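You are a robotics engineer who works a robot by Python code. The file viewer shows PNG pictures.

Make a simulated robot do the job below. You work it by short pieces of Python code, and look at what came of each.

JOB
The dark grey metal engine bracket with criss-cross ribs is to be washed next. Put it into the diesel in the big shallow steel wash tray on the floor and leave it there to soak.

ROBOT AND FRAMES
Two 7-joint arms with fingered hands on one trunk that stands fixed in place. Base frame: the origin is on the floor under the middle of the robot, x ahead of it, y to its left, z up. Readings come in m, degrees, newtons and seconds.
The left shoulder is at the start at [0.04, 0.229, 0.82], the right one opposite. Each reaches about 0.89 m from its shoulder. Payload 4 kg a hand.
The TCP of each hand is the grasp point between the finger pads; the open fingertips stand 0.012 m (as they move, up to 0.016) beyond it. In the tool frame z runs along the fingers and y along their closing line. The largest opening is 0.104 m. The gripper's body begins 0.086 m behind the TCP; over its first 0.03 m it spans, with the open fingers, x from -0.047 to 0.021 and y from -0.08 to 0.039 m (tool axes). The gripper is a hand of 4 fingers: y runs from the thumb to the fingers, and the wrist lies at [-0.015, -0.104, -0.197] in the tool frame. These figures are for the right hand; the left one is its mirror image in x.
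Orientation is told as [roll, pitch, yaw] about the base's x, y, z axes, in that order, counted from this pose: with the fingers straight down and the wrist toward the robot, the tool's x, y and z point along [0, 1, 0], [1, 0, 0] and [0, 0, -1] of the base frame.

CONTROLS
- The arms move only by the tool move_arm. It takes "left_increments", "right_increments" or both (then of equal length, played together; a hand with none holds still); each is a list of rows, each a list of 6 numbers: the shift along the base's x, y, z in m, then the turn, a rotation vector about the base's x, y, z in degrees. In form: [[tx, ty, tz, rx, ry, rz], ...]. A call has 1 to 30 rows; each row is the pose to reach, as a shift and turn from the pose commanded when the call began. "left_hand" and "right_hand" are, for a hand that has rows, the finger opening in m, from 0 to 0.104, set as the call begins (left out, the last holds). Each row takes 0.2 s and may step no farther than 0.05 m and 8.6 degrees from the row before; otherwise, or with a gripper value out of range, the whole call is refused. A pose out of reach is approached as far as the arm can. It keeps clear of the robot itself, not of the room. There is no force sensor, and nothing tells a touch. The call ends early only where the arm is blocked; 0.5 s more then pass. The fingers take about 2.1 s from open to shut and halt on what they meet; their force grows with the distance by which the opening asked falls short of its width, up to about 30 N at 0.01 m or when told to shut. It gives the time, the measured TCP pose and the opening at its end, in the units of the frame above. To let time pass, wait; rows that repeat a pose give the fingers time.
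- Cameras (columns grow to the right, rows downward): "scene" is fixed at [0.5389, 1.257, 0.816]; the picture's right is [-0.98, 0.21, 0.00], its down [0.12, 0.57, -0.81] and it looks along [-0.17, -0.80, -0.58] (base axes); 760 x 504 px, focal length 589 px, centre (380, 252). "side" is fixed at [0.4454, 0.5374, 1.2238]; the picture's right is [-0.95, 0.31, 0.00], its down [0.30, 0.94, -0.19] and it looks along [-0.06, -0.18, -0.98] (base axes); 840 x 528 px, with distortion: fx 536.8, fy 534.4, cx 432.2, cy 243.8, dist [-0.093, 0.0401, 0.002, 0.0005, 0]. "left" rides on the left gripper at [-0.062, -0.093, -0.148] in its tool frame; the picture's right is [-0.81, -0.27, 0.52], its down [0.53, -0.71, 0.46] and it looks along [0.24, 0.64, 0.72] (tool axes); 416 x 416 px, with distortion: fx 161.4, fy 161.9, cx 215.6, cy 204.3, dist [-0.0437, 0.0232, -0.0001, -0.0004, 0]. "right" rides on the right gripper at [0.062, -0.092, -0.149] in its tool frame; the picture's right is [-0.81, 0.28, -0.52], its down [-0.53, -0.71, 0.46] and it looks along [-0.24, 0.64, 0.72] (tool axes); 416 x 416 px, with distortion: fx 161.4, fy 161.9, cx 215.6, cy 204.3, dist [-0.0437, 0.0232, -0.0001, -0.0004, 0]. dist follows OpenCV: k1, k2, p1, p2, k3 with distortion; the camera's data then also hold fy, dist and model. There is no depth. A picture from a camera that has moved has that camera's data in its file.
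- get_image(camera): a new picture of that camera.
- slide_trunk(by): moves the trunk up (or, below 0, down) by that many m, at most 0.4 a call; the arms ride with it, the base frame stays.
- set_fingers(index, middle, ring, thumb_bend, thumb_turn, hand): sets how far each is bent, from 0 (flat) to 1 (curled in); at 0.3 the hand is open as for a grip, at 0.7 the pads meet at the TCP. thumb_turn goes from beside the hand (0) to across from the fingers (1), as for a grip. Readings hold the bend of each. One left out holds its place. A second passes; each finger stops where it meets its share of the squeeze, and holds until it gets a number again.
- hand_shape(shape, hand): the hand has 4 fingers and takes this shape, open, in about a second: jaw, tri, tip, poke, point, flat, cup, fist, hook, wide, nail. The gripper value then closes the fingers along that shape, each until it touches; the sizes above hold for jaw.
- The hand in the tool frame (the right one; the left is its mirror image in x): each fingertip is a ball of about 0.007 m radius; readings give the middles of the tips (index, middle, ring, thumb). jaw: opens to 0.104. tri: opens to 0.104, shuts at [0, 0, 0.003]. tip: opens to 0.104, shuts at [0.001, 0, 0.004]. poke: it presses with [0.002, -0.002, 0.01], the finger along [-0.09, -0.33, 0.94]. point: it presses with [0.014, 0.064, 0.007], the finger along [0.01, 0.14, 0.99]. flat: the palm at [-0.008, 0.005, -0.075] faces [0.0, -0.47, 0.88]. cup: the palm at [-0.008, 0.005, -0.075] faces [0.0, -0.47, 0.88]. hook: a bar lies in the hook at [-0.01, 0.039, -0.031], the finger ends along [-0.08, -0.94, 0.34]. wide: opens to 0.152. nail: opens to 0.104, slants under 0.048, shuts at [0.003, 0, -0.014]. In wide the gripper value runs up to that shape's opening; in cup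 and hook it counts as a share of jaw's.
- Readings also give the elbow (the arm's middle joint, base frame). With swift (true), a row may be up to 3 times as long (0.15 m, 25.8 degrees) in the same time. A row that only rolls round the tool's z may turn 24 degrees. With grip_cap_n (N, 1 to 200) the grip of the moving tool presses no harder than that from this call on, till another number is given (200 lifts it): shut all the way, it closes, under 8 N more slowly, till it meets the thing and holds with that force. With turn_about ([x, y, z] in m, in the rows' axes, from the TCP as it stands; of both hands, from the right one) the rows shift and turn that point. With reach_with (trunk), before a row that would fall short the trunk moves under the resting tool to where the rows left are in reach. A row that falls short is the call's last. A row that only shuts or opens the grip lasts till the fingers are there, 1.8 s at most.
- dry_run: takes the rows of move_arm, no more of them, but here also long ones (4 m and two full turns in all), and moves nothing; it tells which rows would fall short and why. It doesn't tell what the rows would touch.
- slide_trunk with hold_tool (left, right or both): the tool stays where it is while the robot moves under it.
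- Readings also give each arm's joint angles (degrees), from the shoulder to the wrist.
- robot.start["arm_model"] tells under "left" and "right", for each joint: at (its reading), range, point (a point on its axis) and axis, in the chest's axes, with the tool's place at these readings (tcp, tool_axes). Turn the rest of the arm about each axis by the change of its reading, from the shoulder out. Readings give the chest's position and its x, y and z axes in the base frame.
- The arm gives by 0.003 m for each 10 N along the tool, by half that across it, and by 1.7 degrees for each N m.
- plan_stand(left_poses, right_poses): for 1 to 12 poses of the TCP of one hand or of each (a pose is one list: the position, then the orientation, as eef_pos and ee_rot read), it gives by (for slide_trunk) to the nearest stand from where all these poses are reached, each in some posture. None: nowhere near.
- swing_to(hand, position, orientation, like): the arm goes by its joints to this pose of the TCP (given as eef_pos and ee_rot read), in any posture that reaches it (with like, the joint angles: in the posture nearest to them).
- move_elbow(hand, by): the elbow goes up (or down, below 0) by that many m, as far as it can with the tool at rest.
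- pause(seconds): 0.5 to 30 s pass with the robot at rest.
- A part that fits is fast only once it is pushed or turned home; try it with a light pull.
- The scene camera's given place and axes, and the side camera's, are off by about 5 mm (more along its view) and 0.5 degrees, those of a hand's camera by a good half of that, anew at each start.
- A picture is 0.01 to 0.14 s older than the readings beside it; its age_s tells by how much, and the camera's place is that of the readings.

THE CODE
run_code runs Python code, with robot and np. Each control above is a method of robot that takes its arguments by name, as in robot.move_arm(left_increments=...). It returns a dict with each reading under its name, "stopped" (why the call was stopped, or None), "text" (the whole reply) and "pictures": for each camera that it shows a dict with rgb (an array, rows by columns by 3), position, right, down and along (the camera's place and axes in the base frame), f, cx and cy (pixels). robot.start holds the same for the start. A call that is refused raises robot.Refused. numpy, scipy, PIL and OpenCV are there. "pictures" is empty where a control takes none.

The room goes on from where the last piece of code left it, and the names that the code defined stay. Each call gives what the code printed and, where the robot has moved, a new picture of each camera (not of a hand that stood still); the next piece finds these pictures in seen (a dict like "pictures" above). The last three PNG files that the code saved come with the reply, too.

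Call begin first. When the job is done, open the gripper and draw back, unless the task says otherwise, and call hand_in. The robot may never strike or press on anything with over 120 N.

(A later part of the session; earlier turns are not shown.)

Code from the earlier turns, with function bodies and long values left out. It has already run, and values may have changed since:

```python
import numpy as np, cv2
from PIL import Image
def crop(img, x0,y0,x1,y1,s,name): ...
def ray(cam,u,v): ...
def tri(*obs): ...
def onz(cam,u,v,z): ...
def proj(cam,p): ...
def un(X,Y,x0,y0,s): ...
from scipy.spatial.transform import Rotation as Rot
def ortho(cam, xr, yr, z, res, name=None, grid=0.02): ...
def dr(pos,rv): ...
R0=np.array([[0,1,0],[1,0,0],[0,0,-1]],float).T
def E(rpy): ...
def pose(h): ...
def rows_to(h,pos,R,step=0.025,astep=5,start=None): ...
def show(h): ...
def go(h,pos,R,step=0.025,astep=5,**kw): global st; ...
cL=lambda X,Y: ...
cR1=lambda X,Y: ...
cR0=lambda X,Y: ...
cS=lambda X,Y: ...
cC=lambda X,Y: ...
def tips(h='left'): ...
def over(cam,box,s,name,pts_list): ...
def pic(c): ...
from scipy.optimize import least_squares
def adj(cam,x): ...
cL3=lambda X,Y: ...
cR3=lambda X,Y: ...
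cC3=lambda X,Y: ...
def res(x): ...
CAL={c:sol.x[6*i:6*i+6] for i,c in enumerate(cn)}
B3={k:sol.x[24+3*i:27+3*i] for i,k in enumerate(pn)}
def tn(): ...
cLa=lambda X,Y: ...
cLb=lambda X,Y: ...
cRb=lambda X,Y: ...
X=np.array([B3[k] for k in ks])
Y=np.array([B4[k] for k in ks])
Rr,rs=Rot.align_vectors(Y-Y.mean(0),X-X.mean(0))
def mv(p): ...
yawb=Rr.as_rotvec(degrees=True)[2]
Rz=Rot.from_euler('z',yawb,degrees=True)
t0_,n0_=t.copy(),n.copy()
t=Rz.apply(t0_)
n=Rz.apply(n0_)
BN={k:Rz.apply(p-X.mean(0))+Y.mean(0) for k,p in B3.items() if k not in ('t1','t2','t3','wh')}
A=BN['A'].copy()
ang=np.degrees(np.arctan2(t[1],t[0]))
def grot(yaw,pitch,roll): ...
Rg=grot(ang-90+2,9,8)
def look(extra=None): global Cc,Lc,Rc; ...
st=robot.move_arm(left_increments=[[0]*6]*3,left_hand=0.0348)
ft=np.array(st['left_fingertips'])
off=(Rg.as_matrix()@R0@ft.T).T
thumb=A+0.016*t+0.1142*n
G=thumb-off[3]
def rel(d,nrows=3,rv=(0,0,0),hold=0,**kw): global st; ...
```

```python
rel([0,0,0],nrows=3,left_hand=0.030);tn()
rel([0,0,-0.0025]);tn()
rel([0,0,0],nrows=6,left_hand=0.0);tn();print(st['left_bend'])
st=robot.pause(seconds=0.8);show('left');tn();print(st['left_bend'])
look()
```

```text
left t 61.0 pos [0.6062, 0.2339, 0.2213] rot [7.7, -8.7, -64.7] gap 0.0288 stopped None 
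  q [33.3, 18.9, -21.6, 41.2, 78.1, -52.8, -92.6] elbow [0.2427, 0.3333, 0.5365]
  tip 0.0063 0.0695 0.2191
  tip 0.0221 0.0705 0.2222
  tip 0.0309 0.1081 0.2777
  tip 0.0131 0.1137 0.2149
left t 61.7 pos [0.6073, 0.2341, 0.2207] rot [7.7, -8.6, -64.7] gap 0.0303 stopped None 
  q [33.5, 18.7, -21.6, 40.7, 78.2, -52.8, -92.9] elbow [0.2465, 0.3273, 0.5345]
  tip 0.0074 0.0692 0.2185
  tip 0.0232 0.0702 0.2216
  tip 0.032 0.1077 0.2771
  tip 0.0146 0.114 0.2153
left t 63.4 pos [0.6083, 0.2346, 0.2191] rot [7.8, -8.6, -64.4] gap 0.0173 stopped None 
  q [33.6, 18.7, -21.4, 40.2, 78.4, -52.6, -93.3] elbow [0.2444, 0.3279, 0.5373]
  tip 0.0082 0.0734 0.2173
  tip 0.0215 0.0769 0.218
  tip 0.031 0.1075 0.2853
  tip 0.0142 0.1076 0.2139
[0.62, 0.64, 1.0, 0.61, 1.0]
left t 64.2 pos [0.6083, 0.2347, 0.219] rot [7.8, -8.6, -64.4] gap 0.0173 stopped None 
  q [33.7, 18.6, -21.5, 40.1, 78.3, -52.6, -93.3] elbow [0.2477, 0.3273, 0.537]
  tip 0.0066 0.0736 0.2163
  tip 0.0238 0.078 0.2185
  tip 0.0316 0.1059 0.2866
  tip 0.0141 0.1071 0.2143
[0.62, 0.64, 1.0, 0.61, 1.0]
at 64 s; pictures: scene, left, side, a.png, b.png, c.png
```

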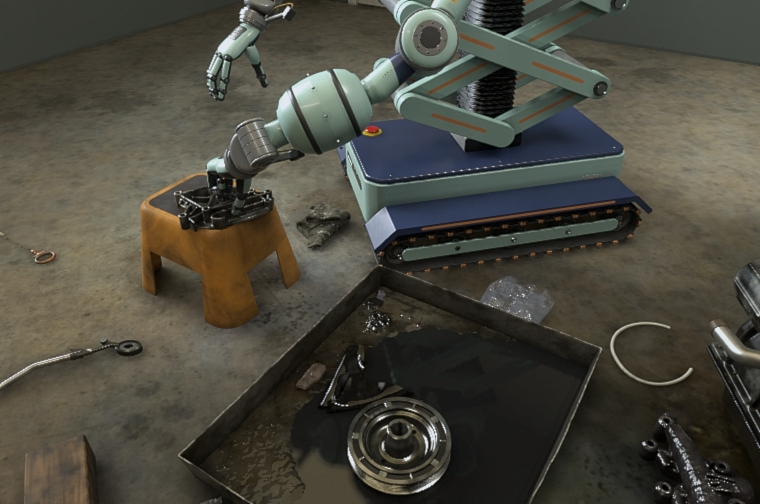

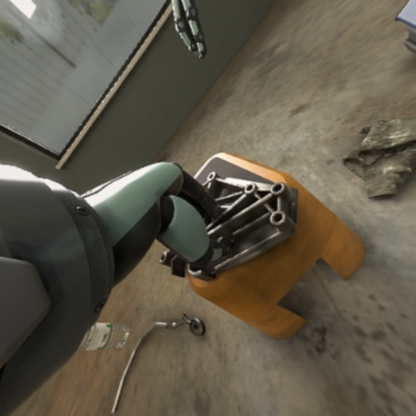

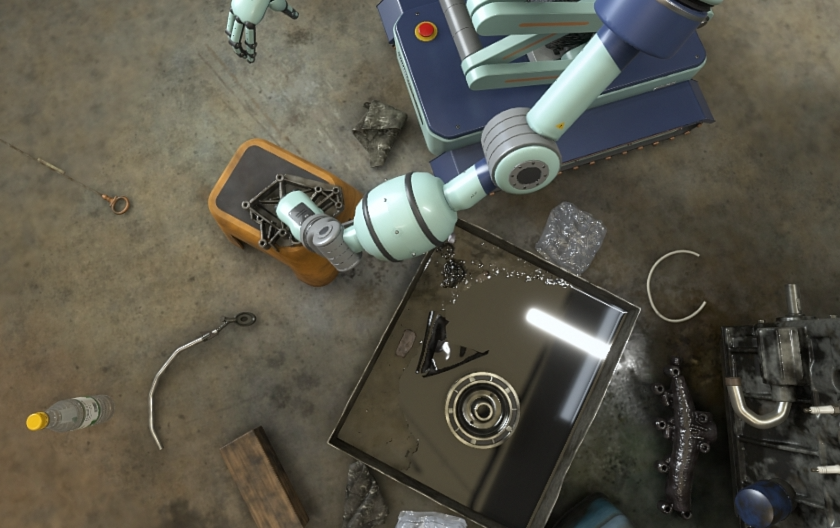

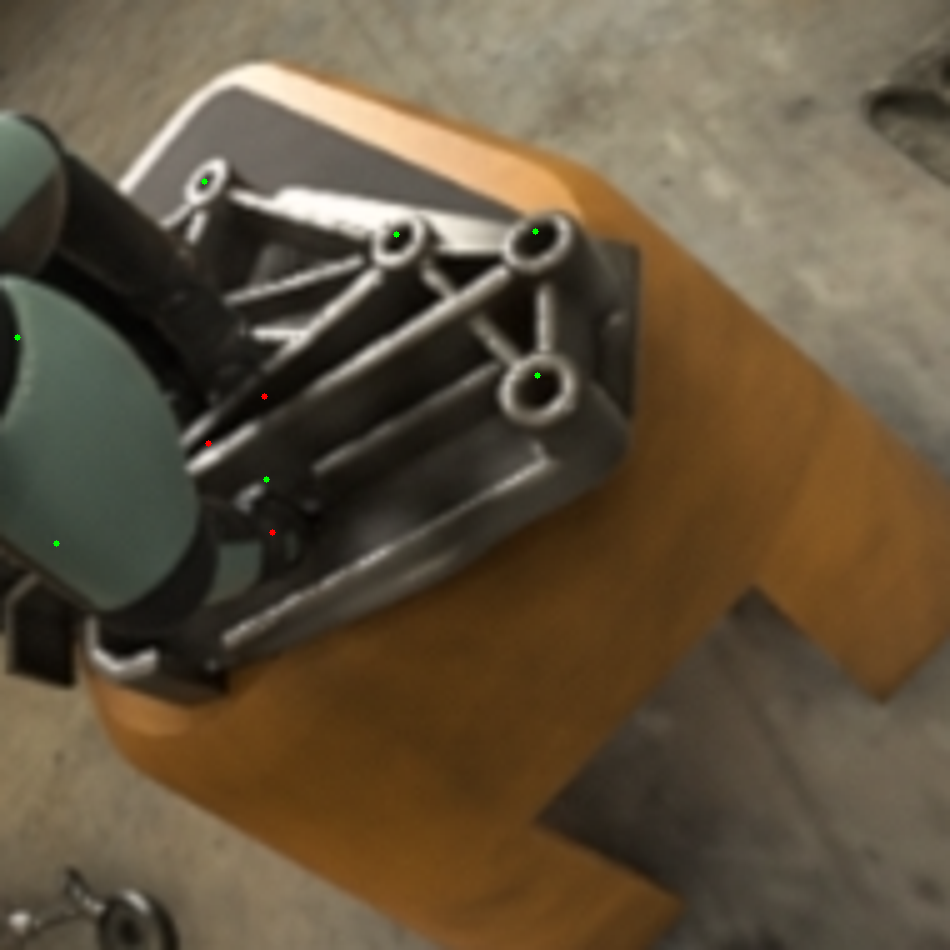

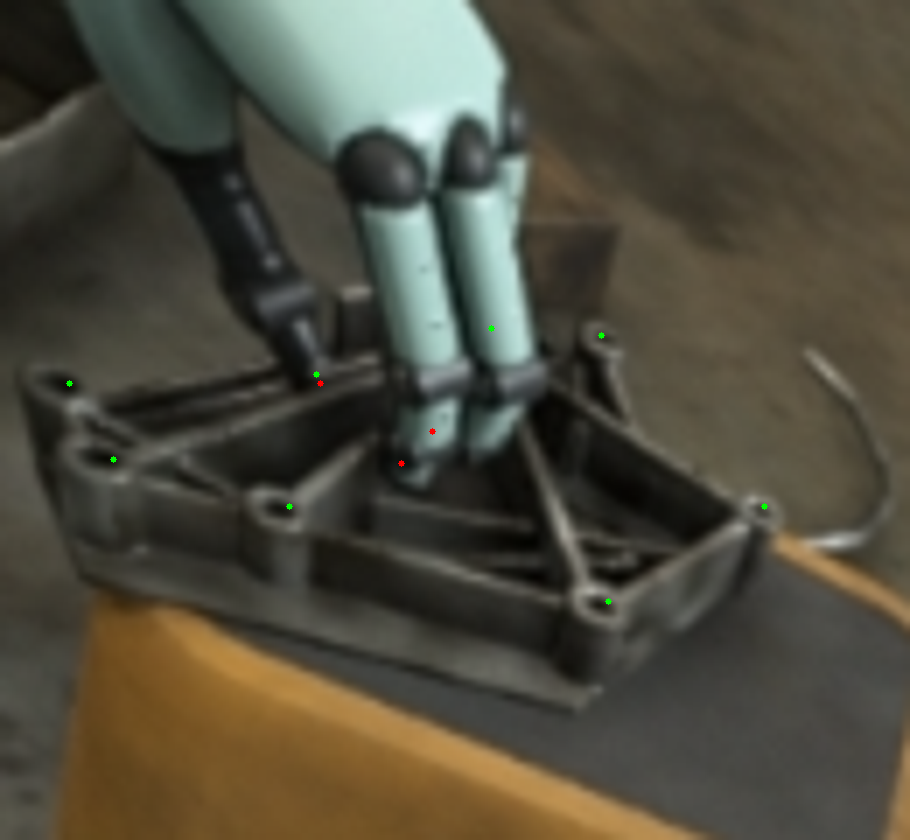

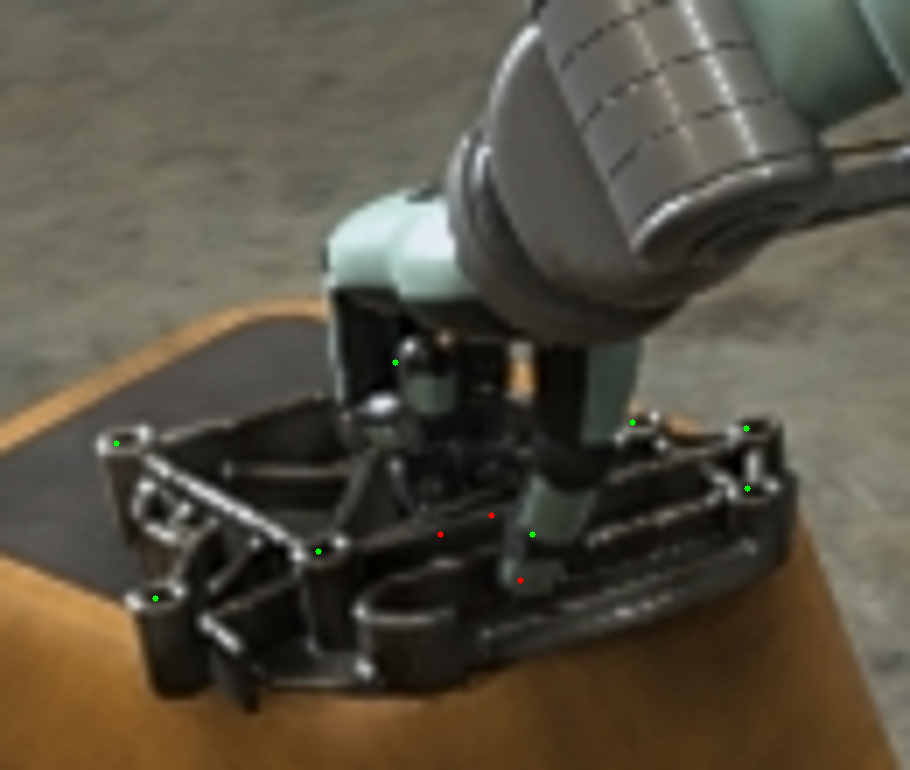

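```python
pG,rG=pose('left');Lg=Lc;pG0=pG.copy()
ref=cv2.cvtColor(Lg['rgb'],cv2.COLOR_RGB2GRAY)
marks={'A':(211,175),'E':(249,187),'F':(277,187),'G':(277,217),'U':(194,271)}
def track(img):
    g=cv2.cvtColor(img,cv2.COLOR_RGB2GRAY);out={}
    for k,(u,v) in marks.items():
        h=7;S=18
        T=cv2.resize(ref[v-h:v+h+1,u-h:u+h+1],None,fx=4,fy=4,interpolation=cv2.INTER_CUBIC)
        I=cv2.resize(g[v-h-S:v+h+S+1,u-h-S:u+h+S+1],None,fx=4,fy=4,interpolation=cv2.INTER_CUBIC)
        r=cv2.matchTemplate(I,T,cv2.TM_CCOEFF_NORMED);_,mx,_,loc=cv2.minMaxLoc(r)
        out[k]=(loc[0]/4-S,loc[1]/4-S,round(mx,2))
    return out
rel([0,0,0.005],nrows=4);print(track(pic('left')['rgb']),st['left_bend'])
look()
```

```text
left t 65.2 pos [0.6069, 0.2335, 0.2207] rot [7.7, -8.5, -64.5] gap 0.016 stopped None 
  q [33.3, 18.9, -21.6, 41.1, 78.0, -52.9, -92.5] elbow [0.2438, 0.3332, 0.5373]
{'A': (1.5, -0.75, 0.99), 'E': (1.5, 0.0, 0.98), 'F': (1.75, 0.75, 0.94), 'G': (1.5, 1.0, 0.98), 'U': (0.75, -0.5, 0.99)} [0.63, 0.65, 1.0, 0.62, 1.0]
at 65 s; pictures: scene, side, a.png, b.png, c.png
```

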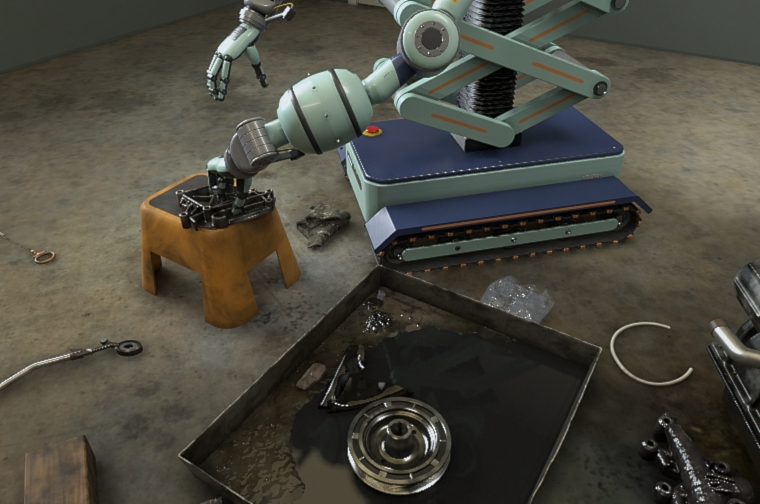

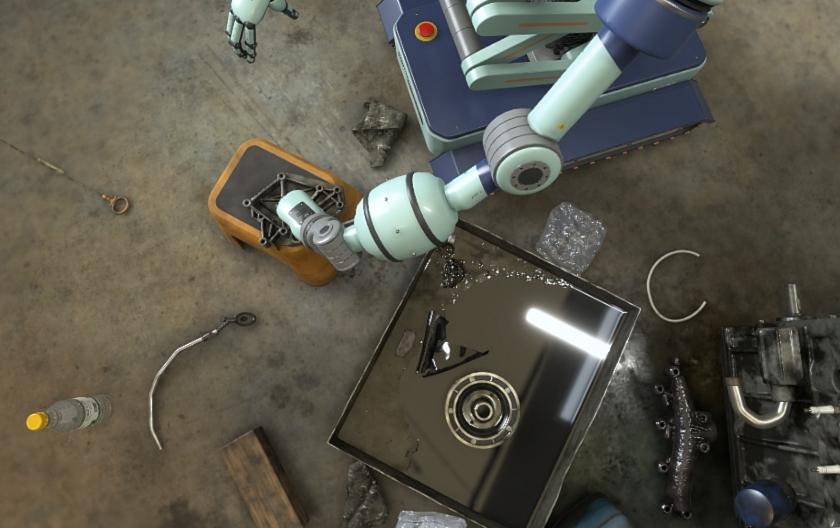

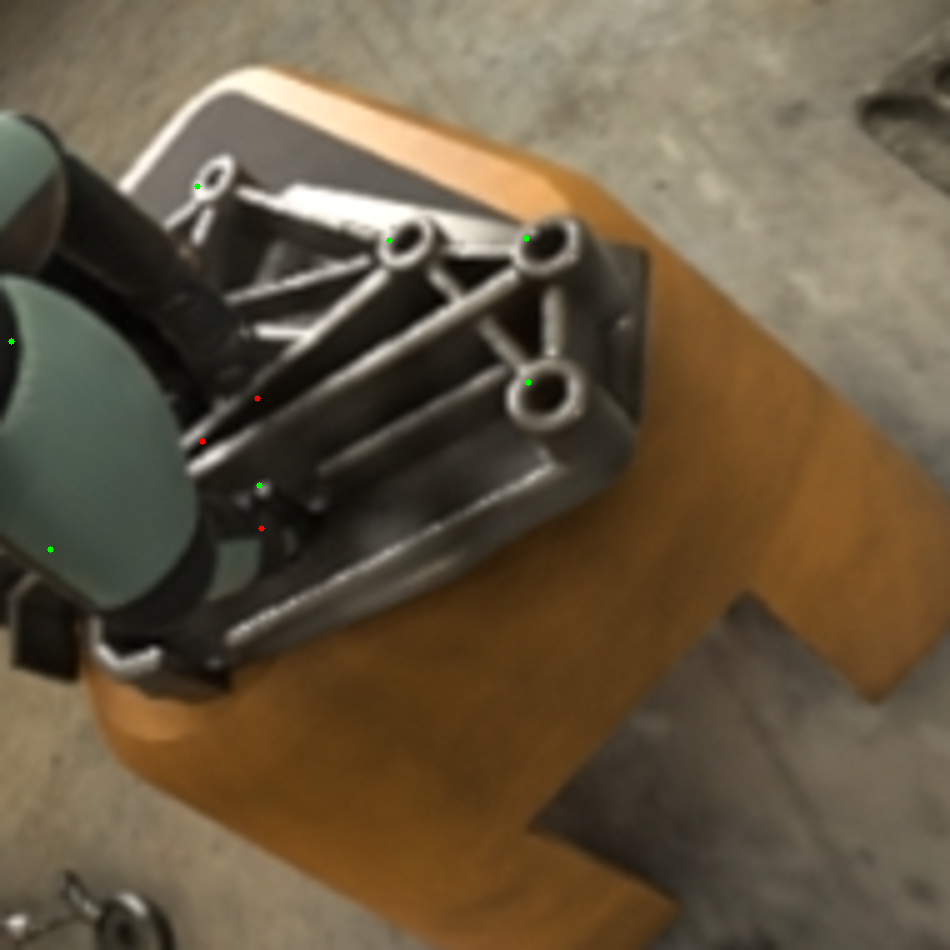

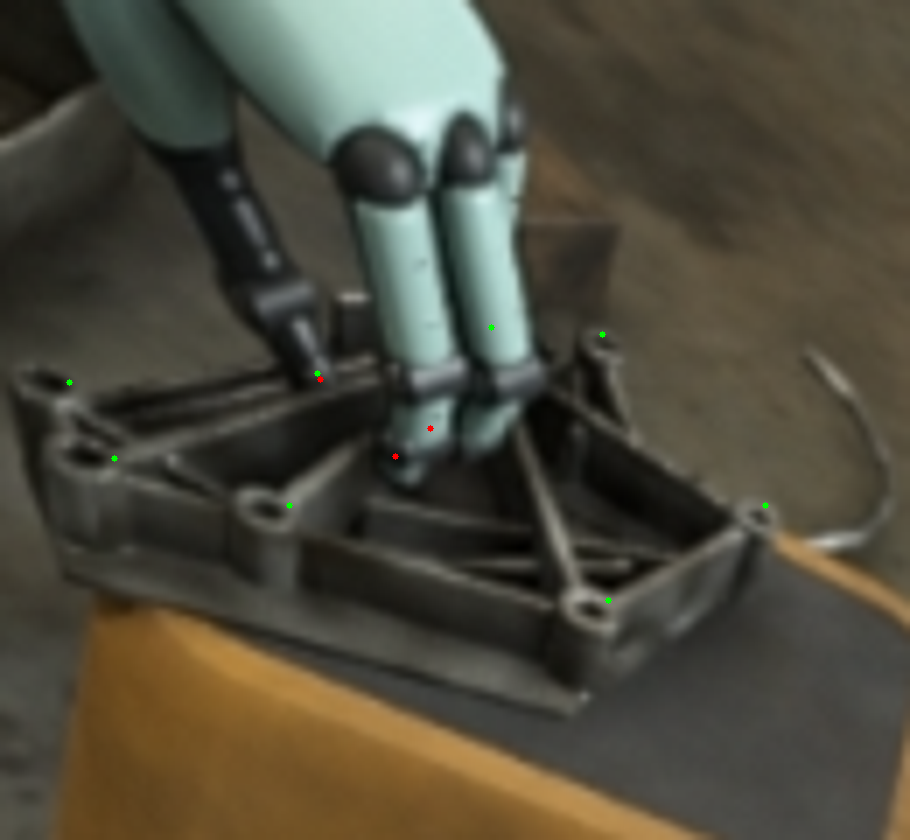

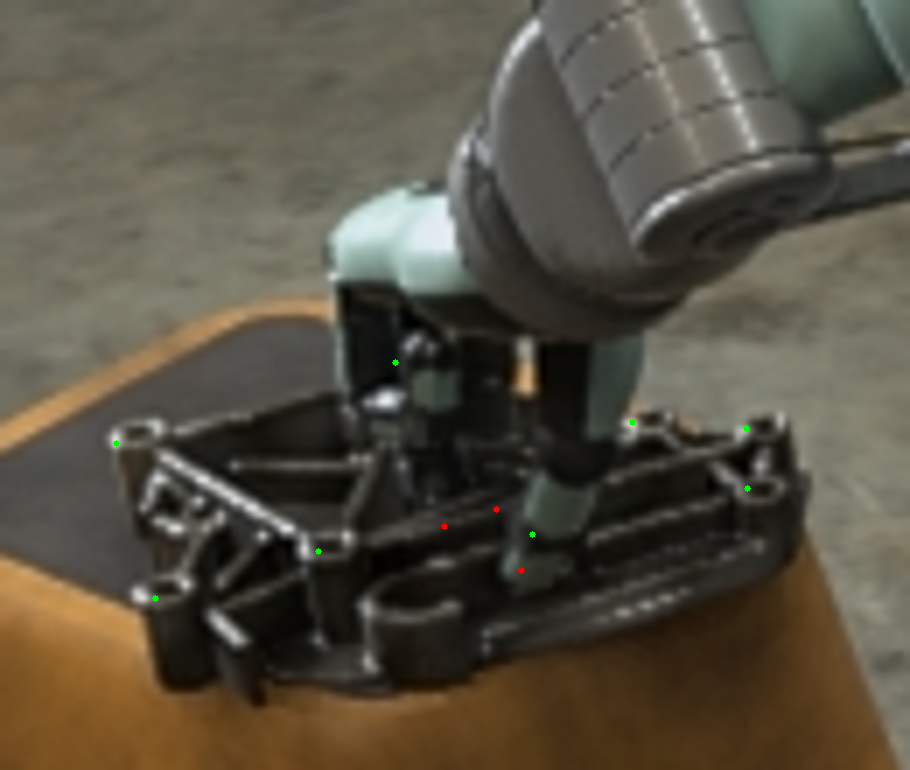

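```python
rel([0,0,0.005],nrows=4);print(track(pic('left')['rgb']),st['left_bend'])
tr=track(pic('left')['rgb'])
if max(abs(v[0])+abs(v[1]) for v in tr.values())<7:
    rel([0,0,0.005],nrows=4);print(track(pic('left')['rgb']),st['left_bend'])
    st=robot.pause(seconds=2);show('left');print(track(pic('left')['rgb']),st['left_bend'])
look()
```

```text
left t 66.2 pos [0.6064, 0.2329, 0.2247] rot [7.8, -8.7, -64.7] gap 0.0159 stopped None 
  q [32.8, 19.4, -21.8, 43.0, 77.6, -53.1, -91.1] elbow [0.2433, 0.3319, 0.5335]
{'A': (5.0, -0.5, 0.98), 'E': (3.5, 1.0, 0.97), 'F': (3.5, 2.25, 0.93), 'G': (1.5, 2.5, 0.97), 'U': (0.25, -2.25, 0.95)} [0.63, 0.65, 1.0, 0.62, 1.0]
left t 67.5 pos [0.607, 0.2343, 0.2349] rot [8.0, -9.0, -64.6] gap 0.0109 stopped None 
  q [32.0, 20.3, -21.8, 46.1, 77.2, -53.5, -88.9] elbow [0.2365, 0.337, 0.5337]
{'A': (18.0, -1.25, 0.77), 'E': (-18.0, -5.5, 0.62), 'F': (-4.5, 1.25, 0.64), 'G': (11.75, 6.75, 0.48), 'U': (18.0, -1.75, 0.86)} [0.71, 0.7, 1.0, 0.67, 1.0]
left t 69.5 pos [0.6067, 0.2344, 0.2349] rot [7.9, -8.9, -64.7] gap 0.0114 stopped None 
  q [32.2, 20.3, -21.8, 45.9, 77.2, -53.7, -89.1] elbow [0.238, 0.3366, 0.5369]
{'A': (18.0, -1.5, 0.79), 'E': (-18.0, -5.75, 0.62), 'F': (-4.75, 1.0, 0.64), 'G': (11.75, 6.25, 0.47), 'U': (18.0, -2.0, 0.85)} [0.71, 0.7, 1.0, 0.67, 1.0]
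at 69 s; pictures: scene, left, side, a.png, b.png, c.png
```

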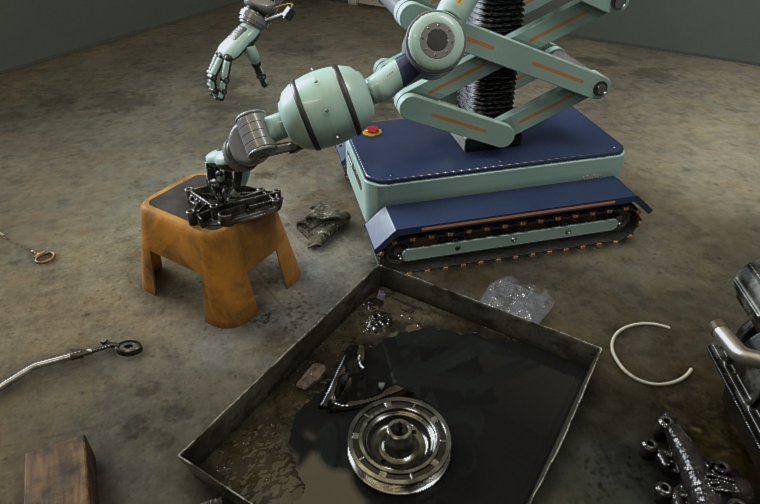

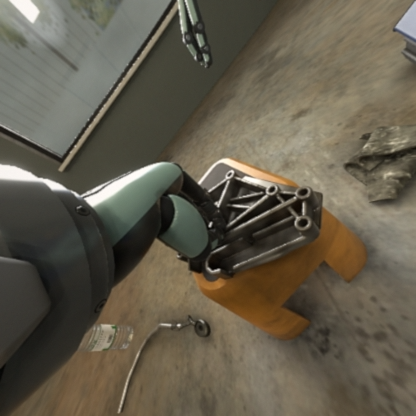

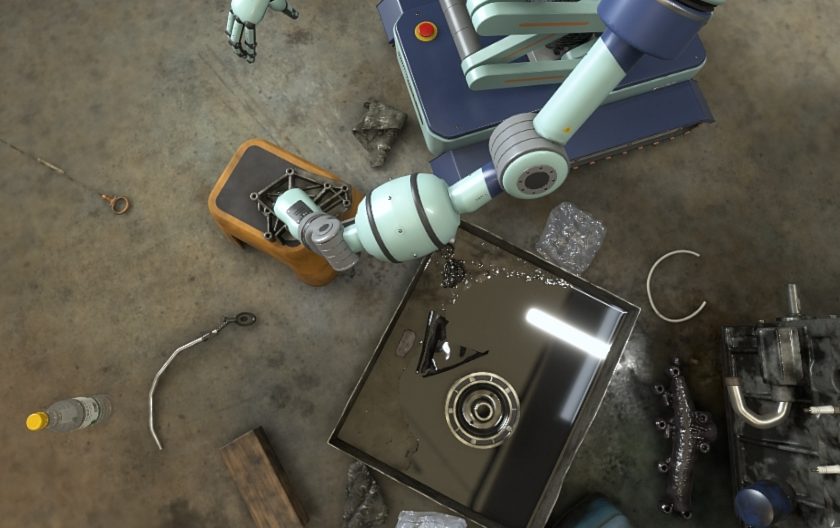

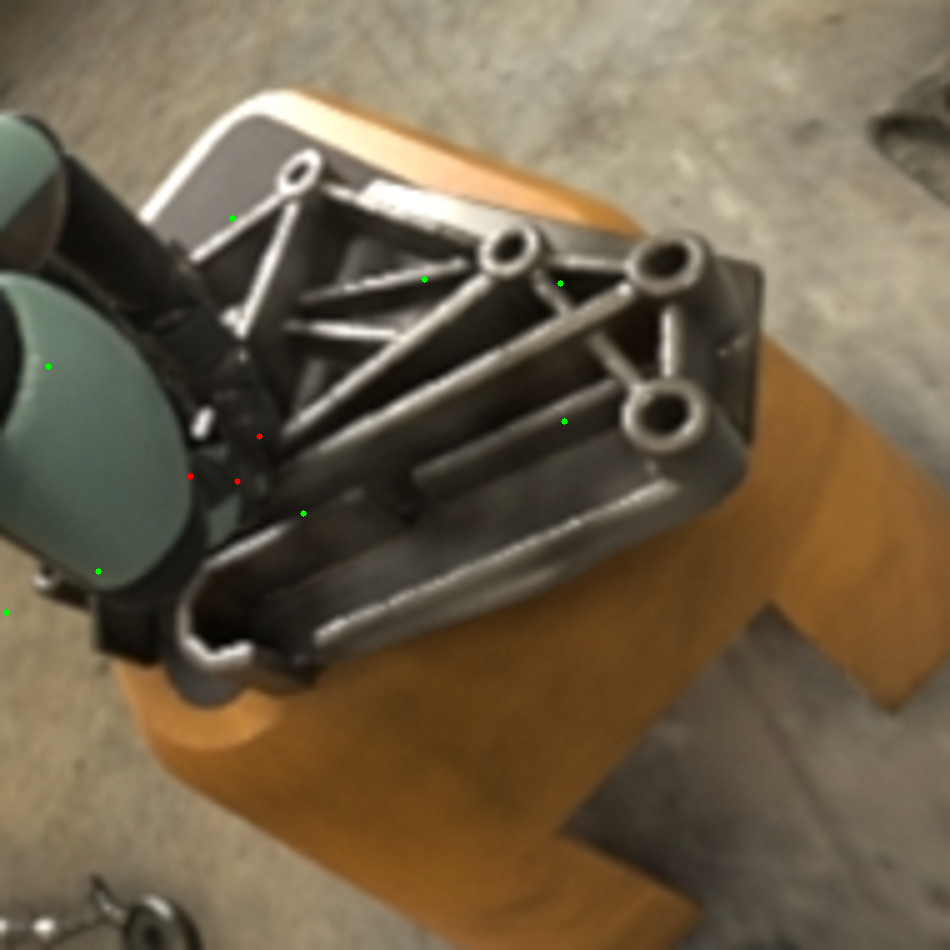

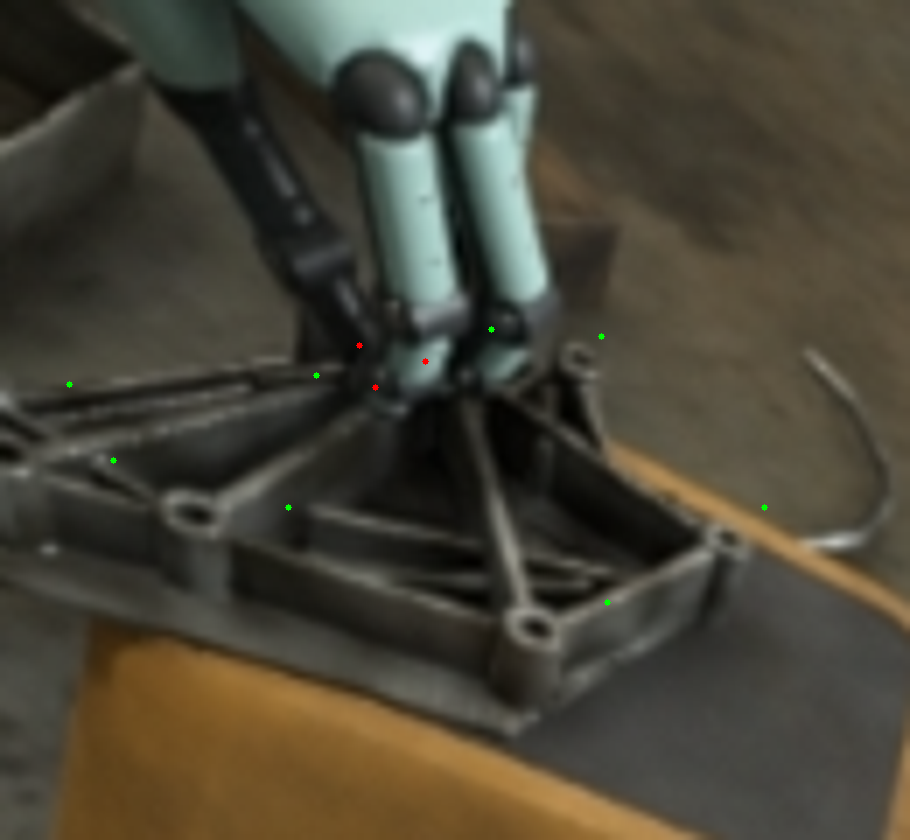

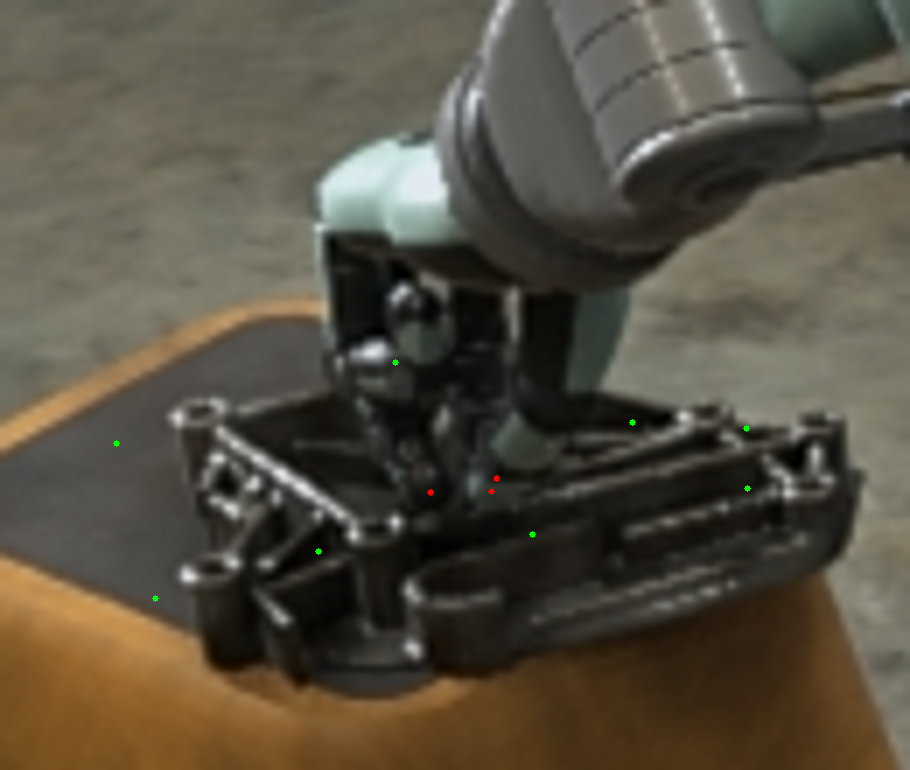

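```python
rel([0,0,0],nrows=5,left_hand=0.018);tn()
rel([0,0,0.012],nrows=4);tn()
rel([0,0,0.05],nrows=4)
La=adj(pic('left'),CAL['left'])
go('left',[0.58,0.33,0.31],E([0,0,-15]))
Lb=adj(pic('left'),CAL['left']);Rb=adj(pic('right'),CAL['right'])
crop(La['rgb'],190,170,390,340,5,'a.png')
crop(Lb['rgb'],216,112,396,282,6,'b.png')
crop(Rb['rgb'],40,80,180,180,8,'c.png')
```

```text
left t 71.4 pos [0.6074, 0.2339, 0.2325] rot [8.0, -8.8, -64.7] gap 0.0179 stopped None 
  q [32.2, 20.1, -21.8, 45.3, 77.2, -53.5, -89.4] elbow [0.2369, 0.336, 0.5362]
  tip 0.0062 0.0747 0.2299
  tip 0.0239 0.0752 0.2321
  tip 0.0302 0.1081 0.2883
  tip 0.0144 0.1082 0.2268
left t 72.5 pos [0.6069, 0.2344, 0.2427] rot [8.0, -8.8, -64.7] gap 0.019 stopped None 
  q [31.4, 21.2, -22.1, 49.0, 76.3, -54.1, -86.4] elbow [0.233, 0.3424, 0.5333]
  tip 0.0059 0.0753 0.2401
  tip 0.0237 0.0758 0.2423
  tip 0.03 0.1087 0.2985
  tip 0.0139 0.108 0.2371
left t 73.8 pos [0.6063, 0.2336, 0.2939] rot [7.9, -8.8, -64.7] gap 0.019 stopped None 
  q [29.5, 25.4, -22.6, 62.2, 73.2, -57.5, -75.0] elbow [0.2204, 0.3668, 0.5326]
left t 76.5 pos [0.5819, 0.3311, 0.3099] rot [0.2, 0.0, -14.7] gap 0.019 stopped None 
  q [18.1, 30.3, -13.7, 81.6, 37.7, -56.4, -8.8] elbow [0.1655, 0.3974, 0.5202]
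at 76 s; pictures: scene, left, side, a.png, b.png, c.png
```

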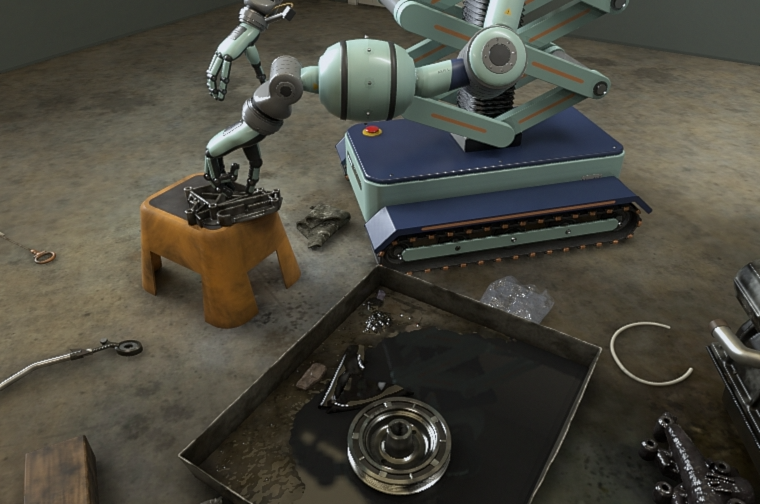

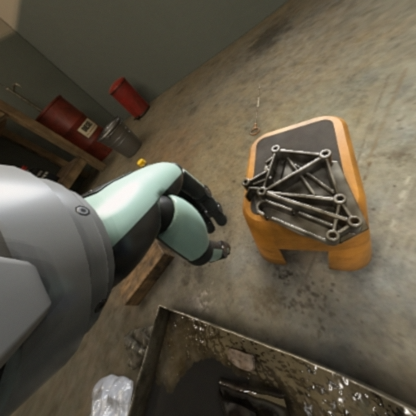

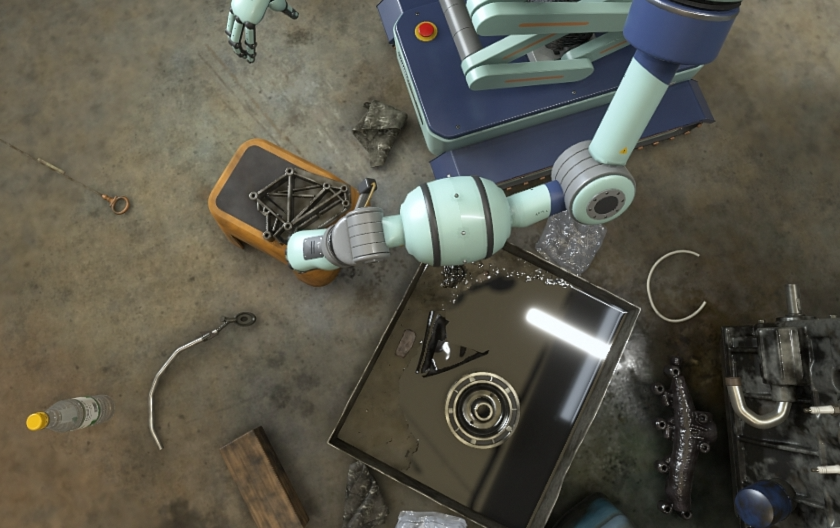

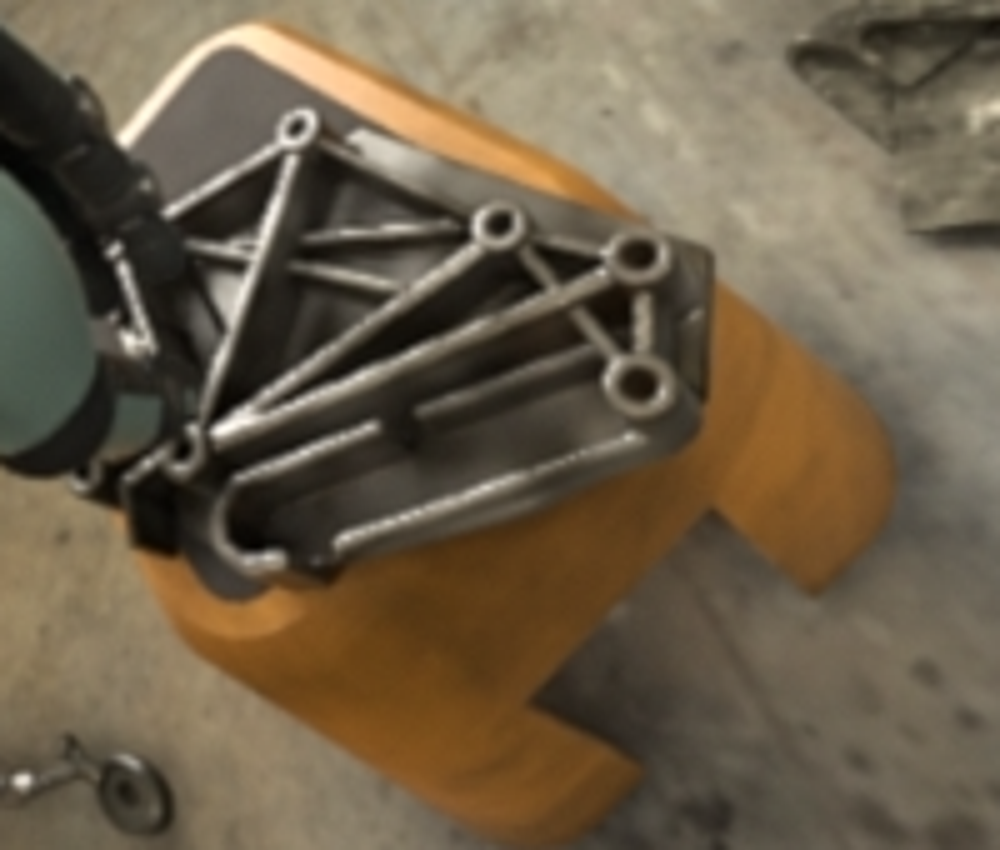

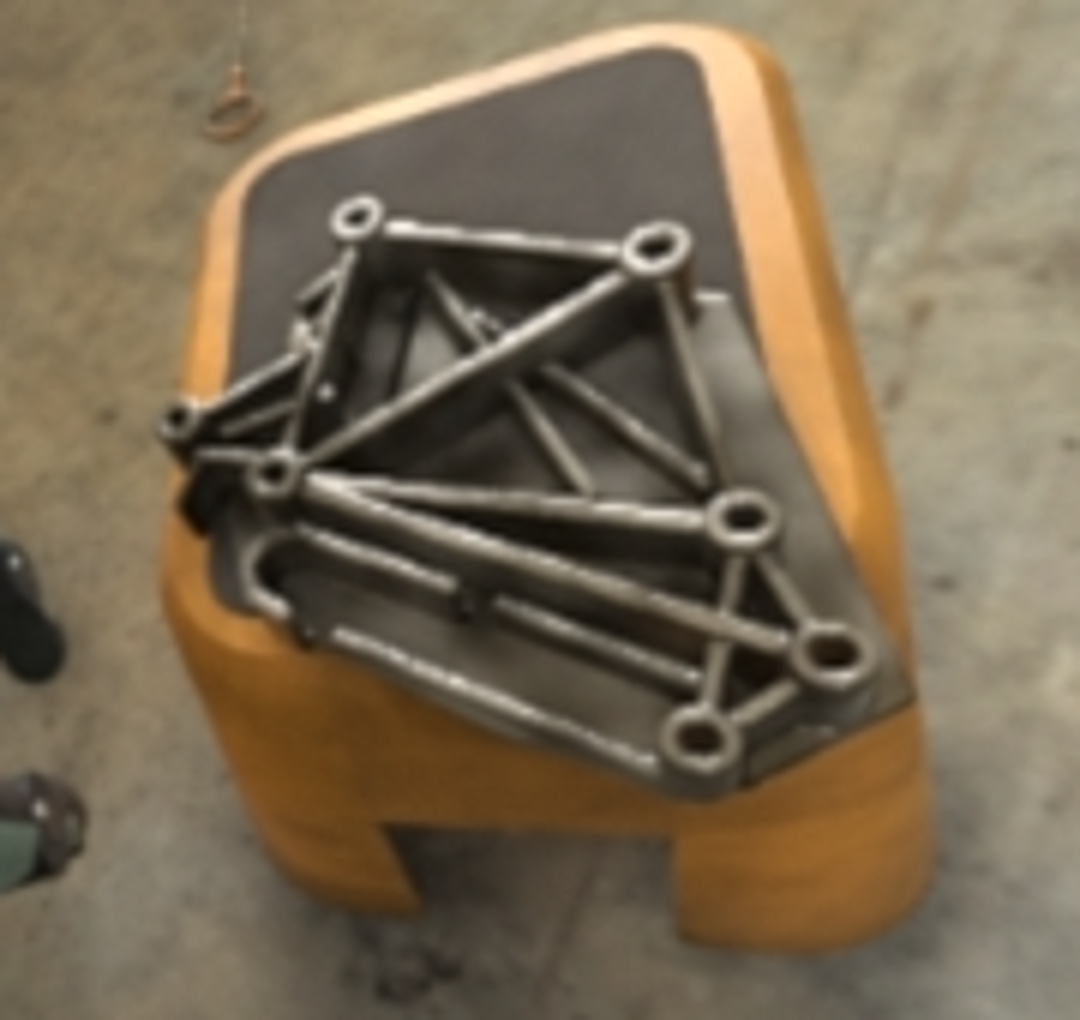

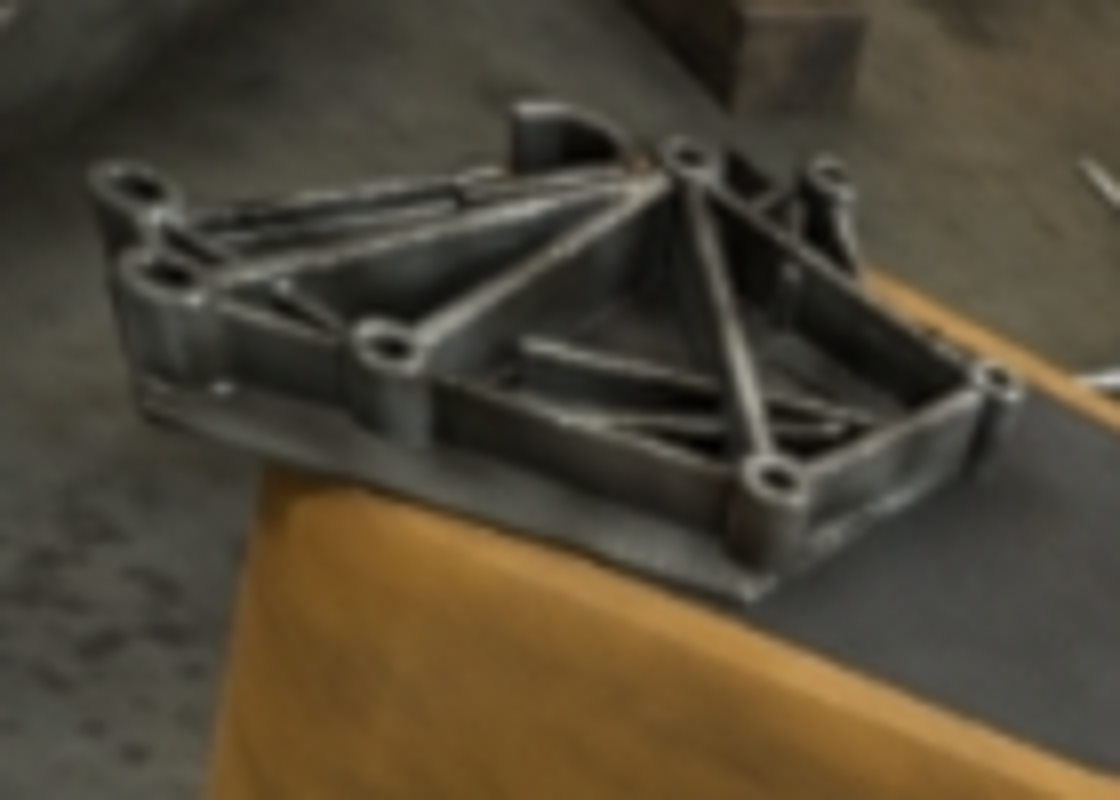

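```python
MB={k:np.array([(p-B3['A'])@t0_,(p-B3['A'])@n0_,p[2]]) for k,p in B3.items() if k not in ('t1','t2','t3','wh')}
def fitpose(ob,x0):
    def f(x):
        c,s=np.cos(x[2]),np.sin(x[2]);r=[]
        for k,(cam,u,v) in ob:
            m=MB[k];r+=list(proj(cam,[x[0]+c*m[0]-s*m[1],x[1]+s*m[0]+c*m[1],m[2]])[0]-[u,v])
        return np.array(r)
    s=least_squares(f,x0);print('rms px',np.sqrt(np.mean(s.fun**2)));return s.x
def setpose(x):
    global A,t,n,BN,BX
    BX=x;t=np.array([np.cos(x[2]),np.sin(x[2]),0]);n=np.array([-t[1],t[0],0]);A=np.array([x[0],x[1],0])
    BN={k:A+m[0]*t+m[1]*n+[0,0,m[2]] for k,m in MB.items()}
    print('A',A,'angle',np.degrees(x[2]),'COM',A+0.0143*t+0.0618*n)
cLa=lambda X,Y:(La,*un(X,Y,190,170,5));cLb=lambda X,Y:(Lb,*un(X,Y,216,112,6));cRb=lambda X,Y:(Rb,*un(X,Y,40,80,8))
ob=[(k,cLa(*v)) for k,v in dict(A=(298,127),C=(186,452),E=(499,224),F=(637,258),G=(637,384)).items()]
ob+=[(k,cLb(*v)) for k,v in dict(A=(656,246),B=(357,217),C=(275,472),D=(177,420),E=(743,515),F=(832,652),G=(700,740)).items()]
ob+=[(k,cRb(*v)) for k,v in dict(A=(776,477),B=(996,378),C=(690,158),D=(829,175),E=(391,346),F=(167,273),G=(138,186)).items()]
setpose(fitpose(ob,[0.61,0.13,0.4]))
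go('left',[0.54,0.22,0.40],E([0,0,-5]))
go('left',[0.52,0.085,0.40],E([0,0,-10]))
ims=[];RS={}
for shp,g in (('tri',0.008),('tip',0.008),('nail',0.008)):
    st=robot.hand_shape(shape=shp,hand='left')
    st=robot.move_arm(left_increments=[[0]*6]*8,left_hand=g)
    print(shp,st['left_finger_gap'],st['left_bend'],st['left_fingertips'])
    c=adj(pic('right'),CAL['right']);RS[shp]=c
    p,r=pose('left');M=r.as_matrix()@R0
    yy,zz=np.meshgrid(np.arange(-0.06,0.06,0.00025),np.arange(-0.09,0.02,0.00025))
    W=p+(M@np.stack([np.full(yy.size,-0.004),yy.ravel(),zz.ravel()])).T
    uv=proj(c,W).reshape(yy.shape+(2,)).astype(np.float32)
    im=cv2.remap(c['rgb'],uv[...,0],uv[...,1],cv2.INTER_CUBIC)
    im=(255*(im/255.)**0.6).astype(np.uint8)
    im[::40,::40]=[0,255,255];im[1::40,::40]=[0,255,255];im[::40,1::40]=[0,255,255]
    for q in st['left_fingertips']: cv2.circle(im,(int((q[1]+.06)/.00025),int((q[2]+.09)/.00025)),3,(255,0,0),-1)
    ims.append(im)
Image.fromarray(np.hstack(ims)).save('a.png')
crop(RS['tip']['rgb'],0,0,208,208,4,'b.png')
```

```text
rms px 0.3927278265855988
A [0.6086 0.1384 0.    ] angle 18.713552083295934 COM [0.6023 0.2015 0.    ]
left t 78.1 pos [0.5392, 0.2192, 0.4002] rot [-0.2, 0.1, -5.1] gap 0.019 stopped None 
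  q [15.2, 22.6, -16.6, 109.0, 16.6, -79.5, 17.7] elbow [0.1549, 0.3553, 0.4926]
left t 79.7 pos [0.5205, 0.0856, 0.3989] rot [0.2, -0.1, -10.2] gap 0.019 stopped None 
  q [18.4, 12.5, -30.6, 109.0, 5.7, -83.2, 24.2] elbow [0.1704, 0.2869, 0.4834]
tri 0.008 [0.66, 0.67, 0.95, 0.67, 1.0] [[-0.0078, 0.0108, 0.0036], [0.009, 0.0108, 0.0036], [0.0242, -0.0077, -0.0548], [0.0001, -0.0114, 0.003]]
tip 0.0066 [0.66, 0.93, 0.95, 0.68, 1.0] [[-0.001, 0.012, 0.0043], [0.0082, -0.0042, -0.0468], [0.0242, -0.0077, -0.0548], [-0.0004, -0.0119, 0.0028]]
nail 0.0087 [0.74, 0.93, 0.95, 0.5, 1.0] [[-0.0043, 0.0108, -0.0133], [0.0082, -0.0042, -0.0468], [0.0242, -0.0077, -0.0548], [-0.0031, -0.0117, -0.0148]]
at 93 s; pictures: scene, left, side, a.png, b.png
```

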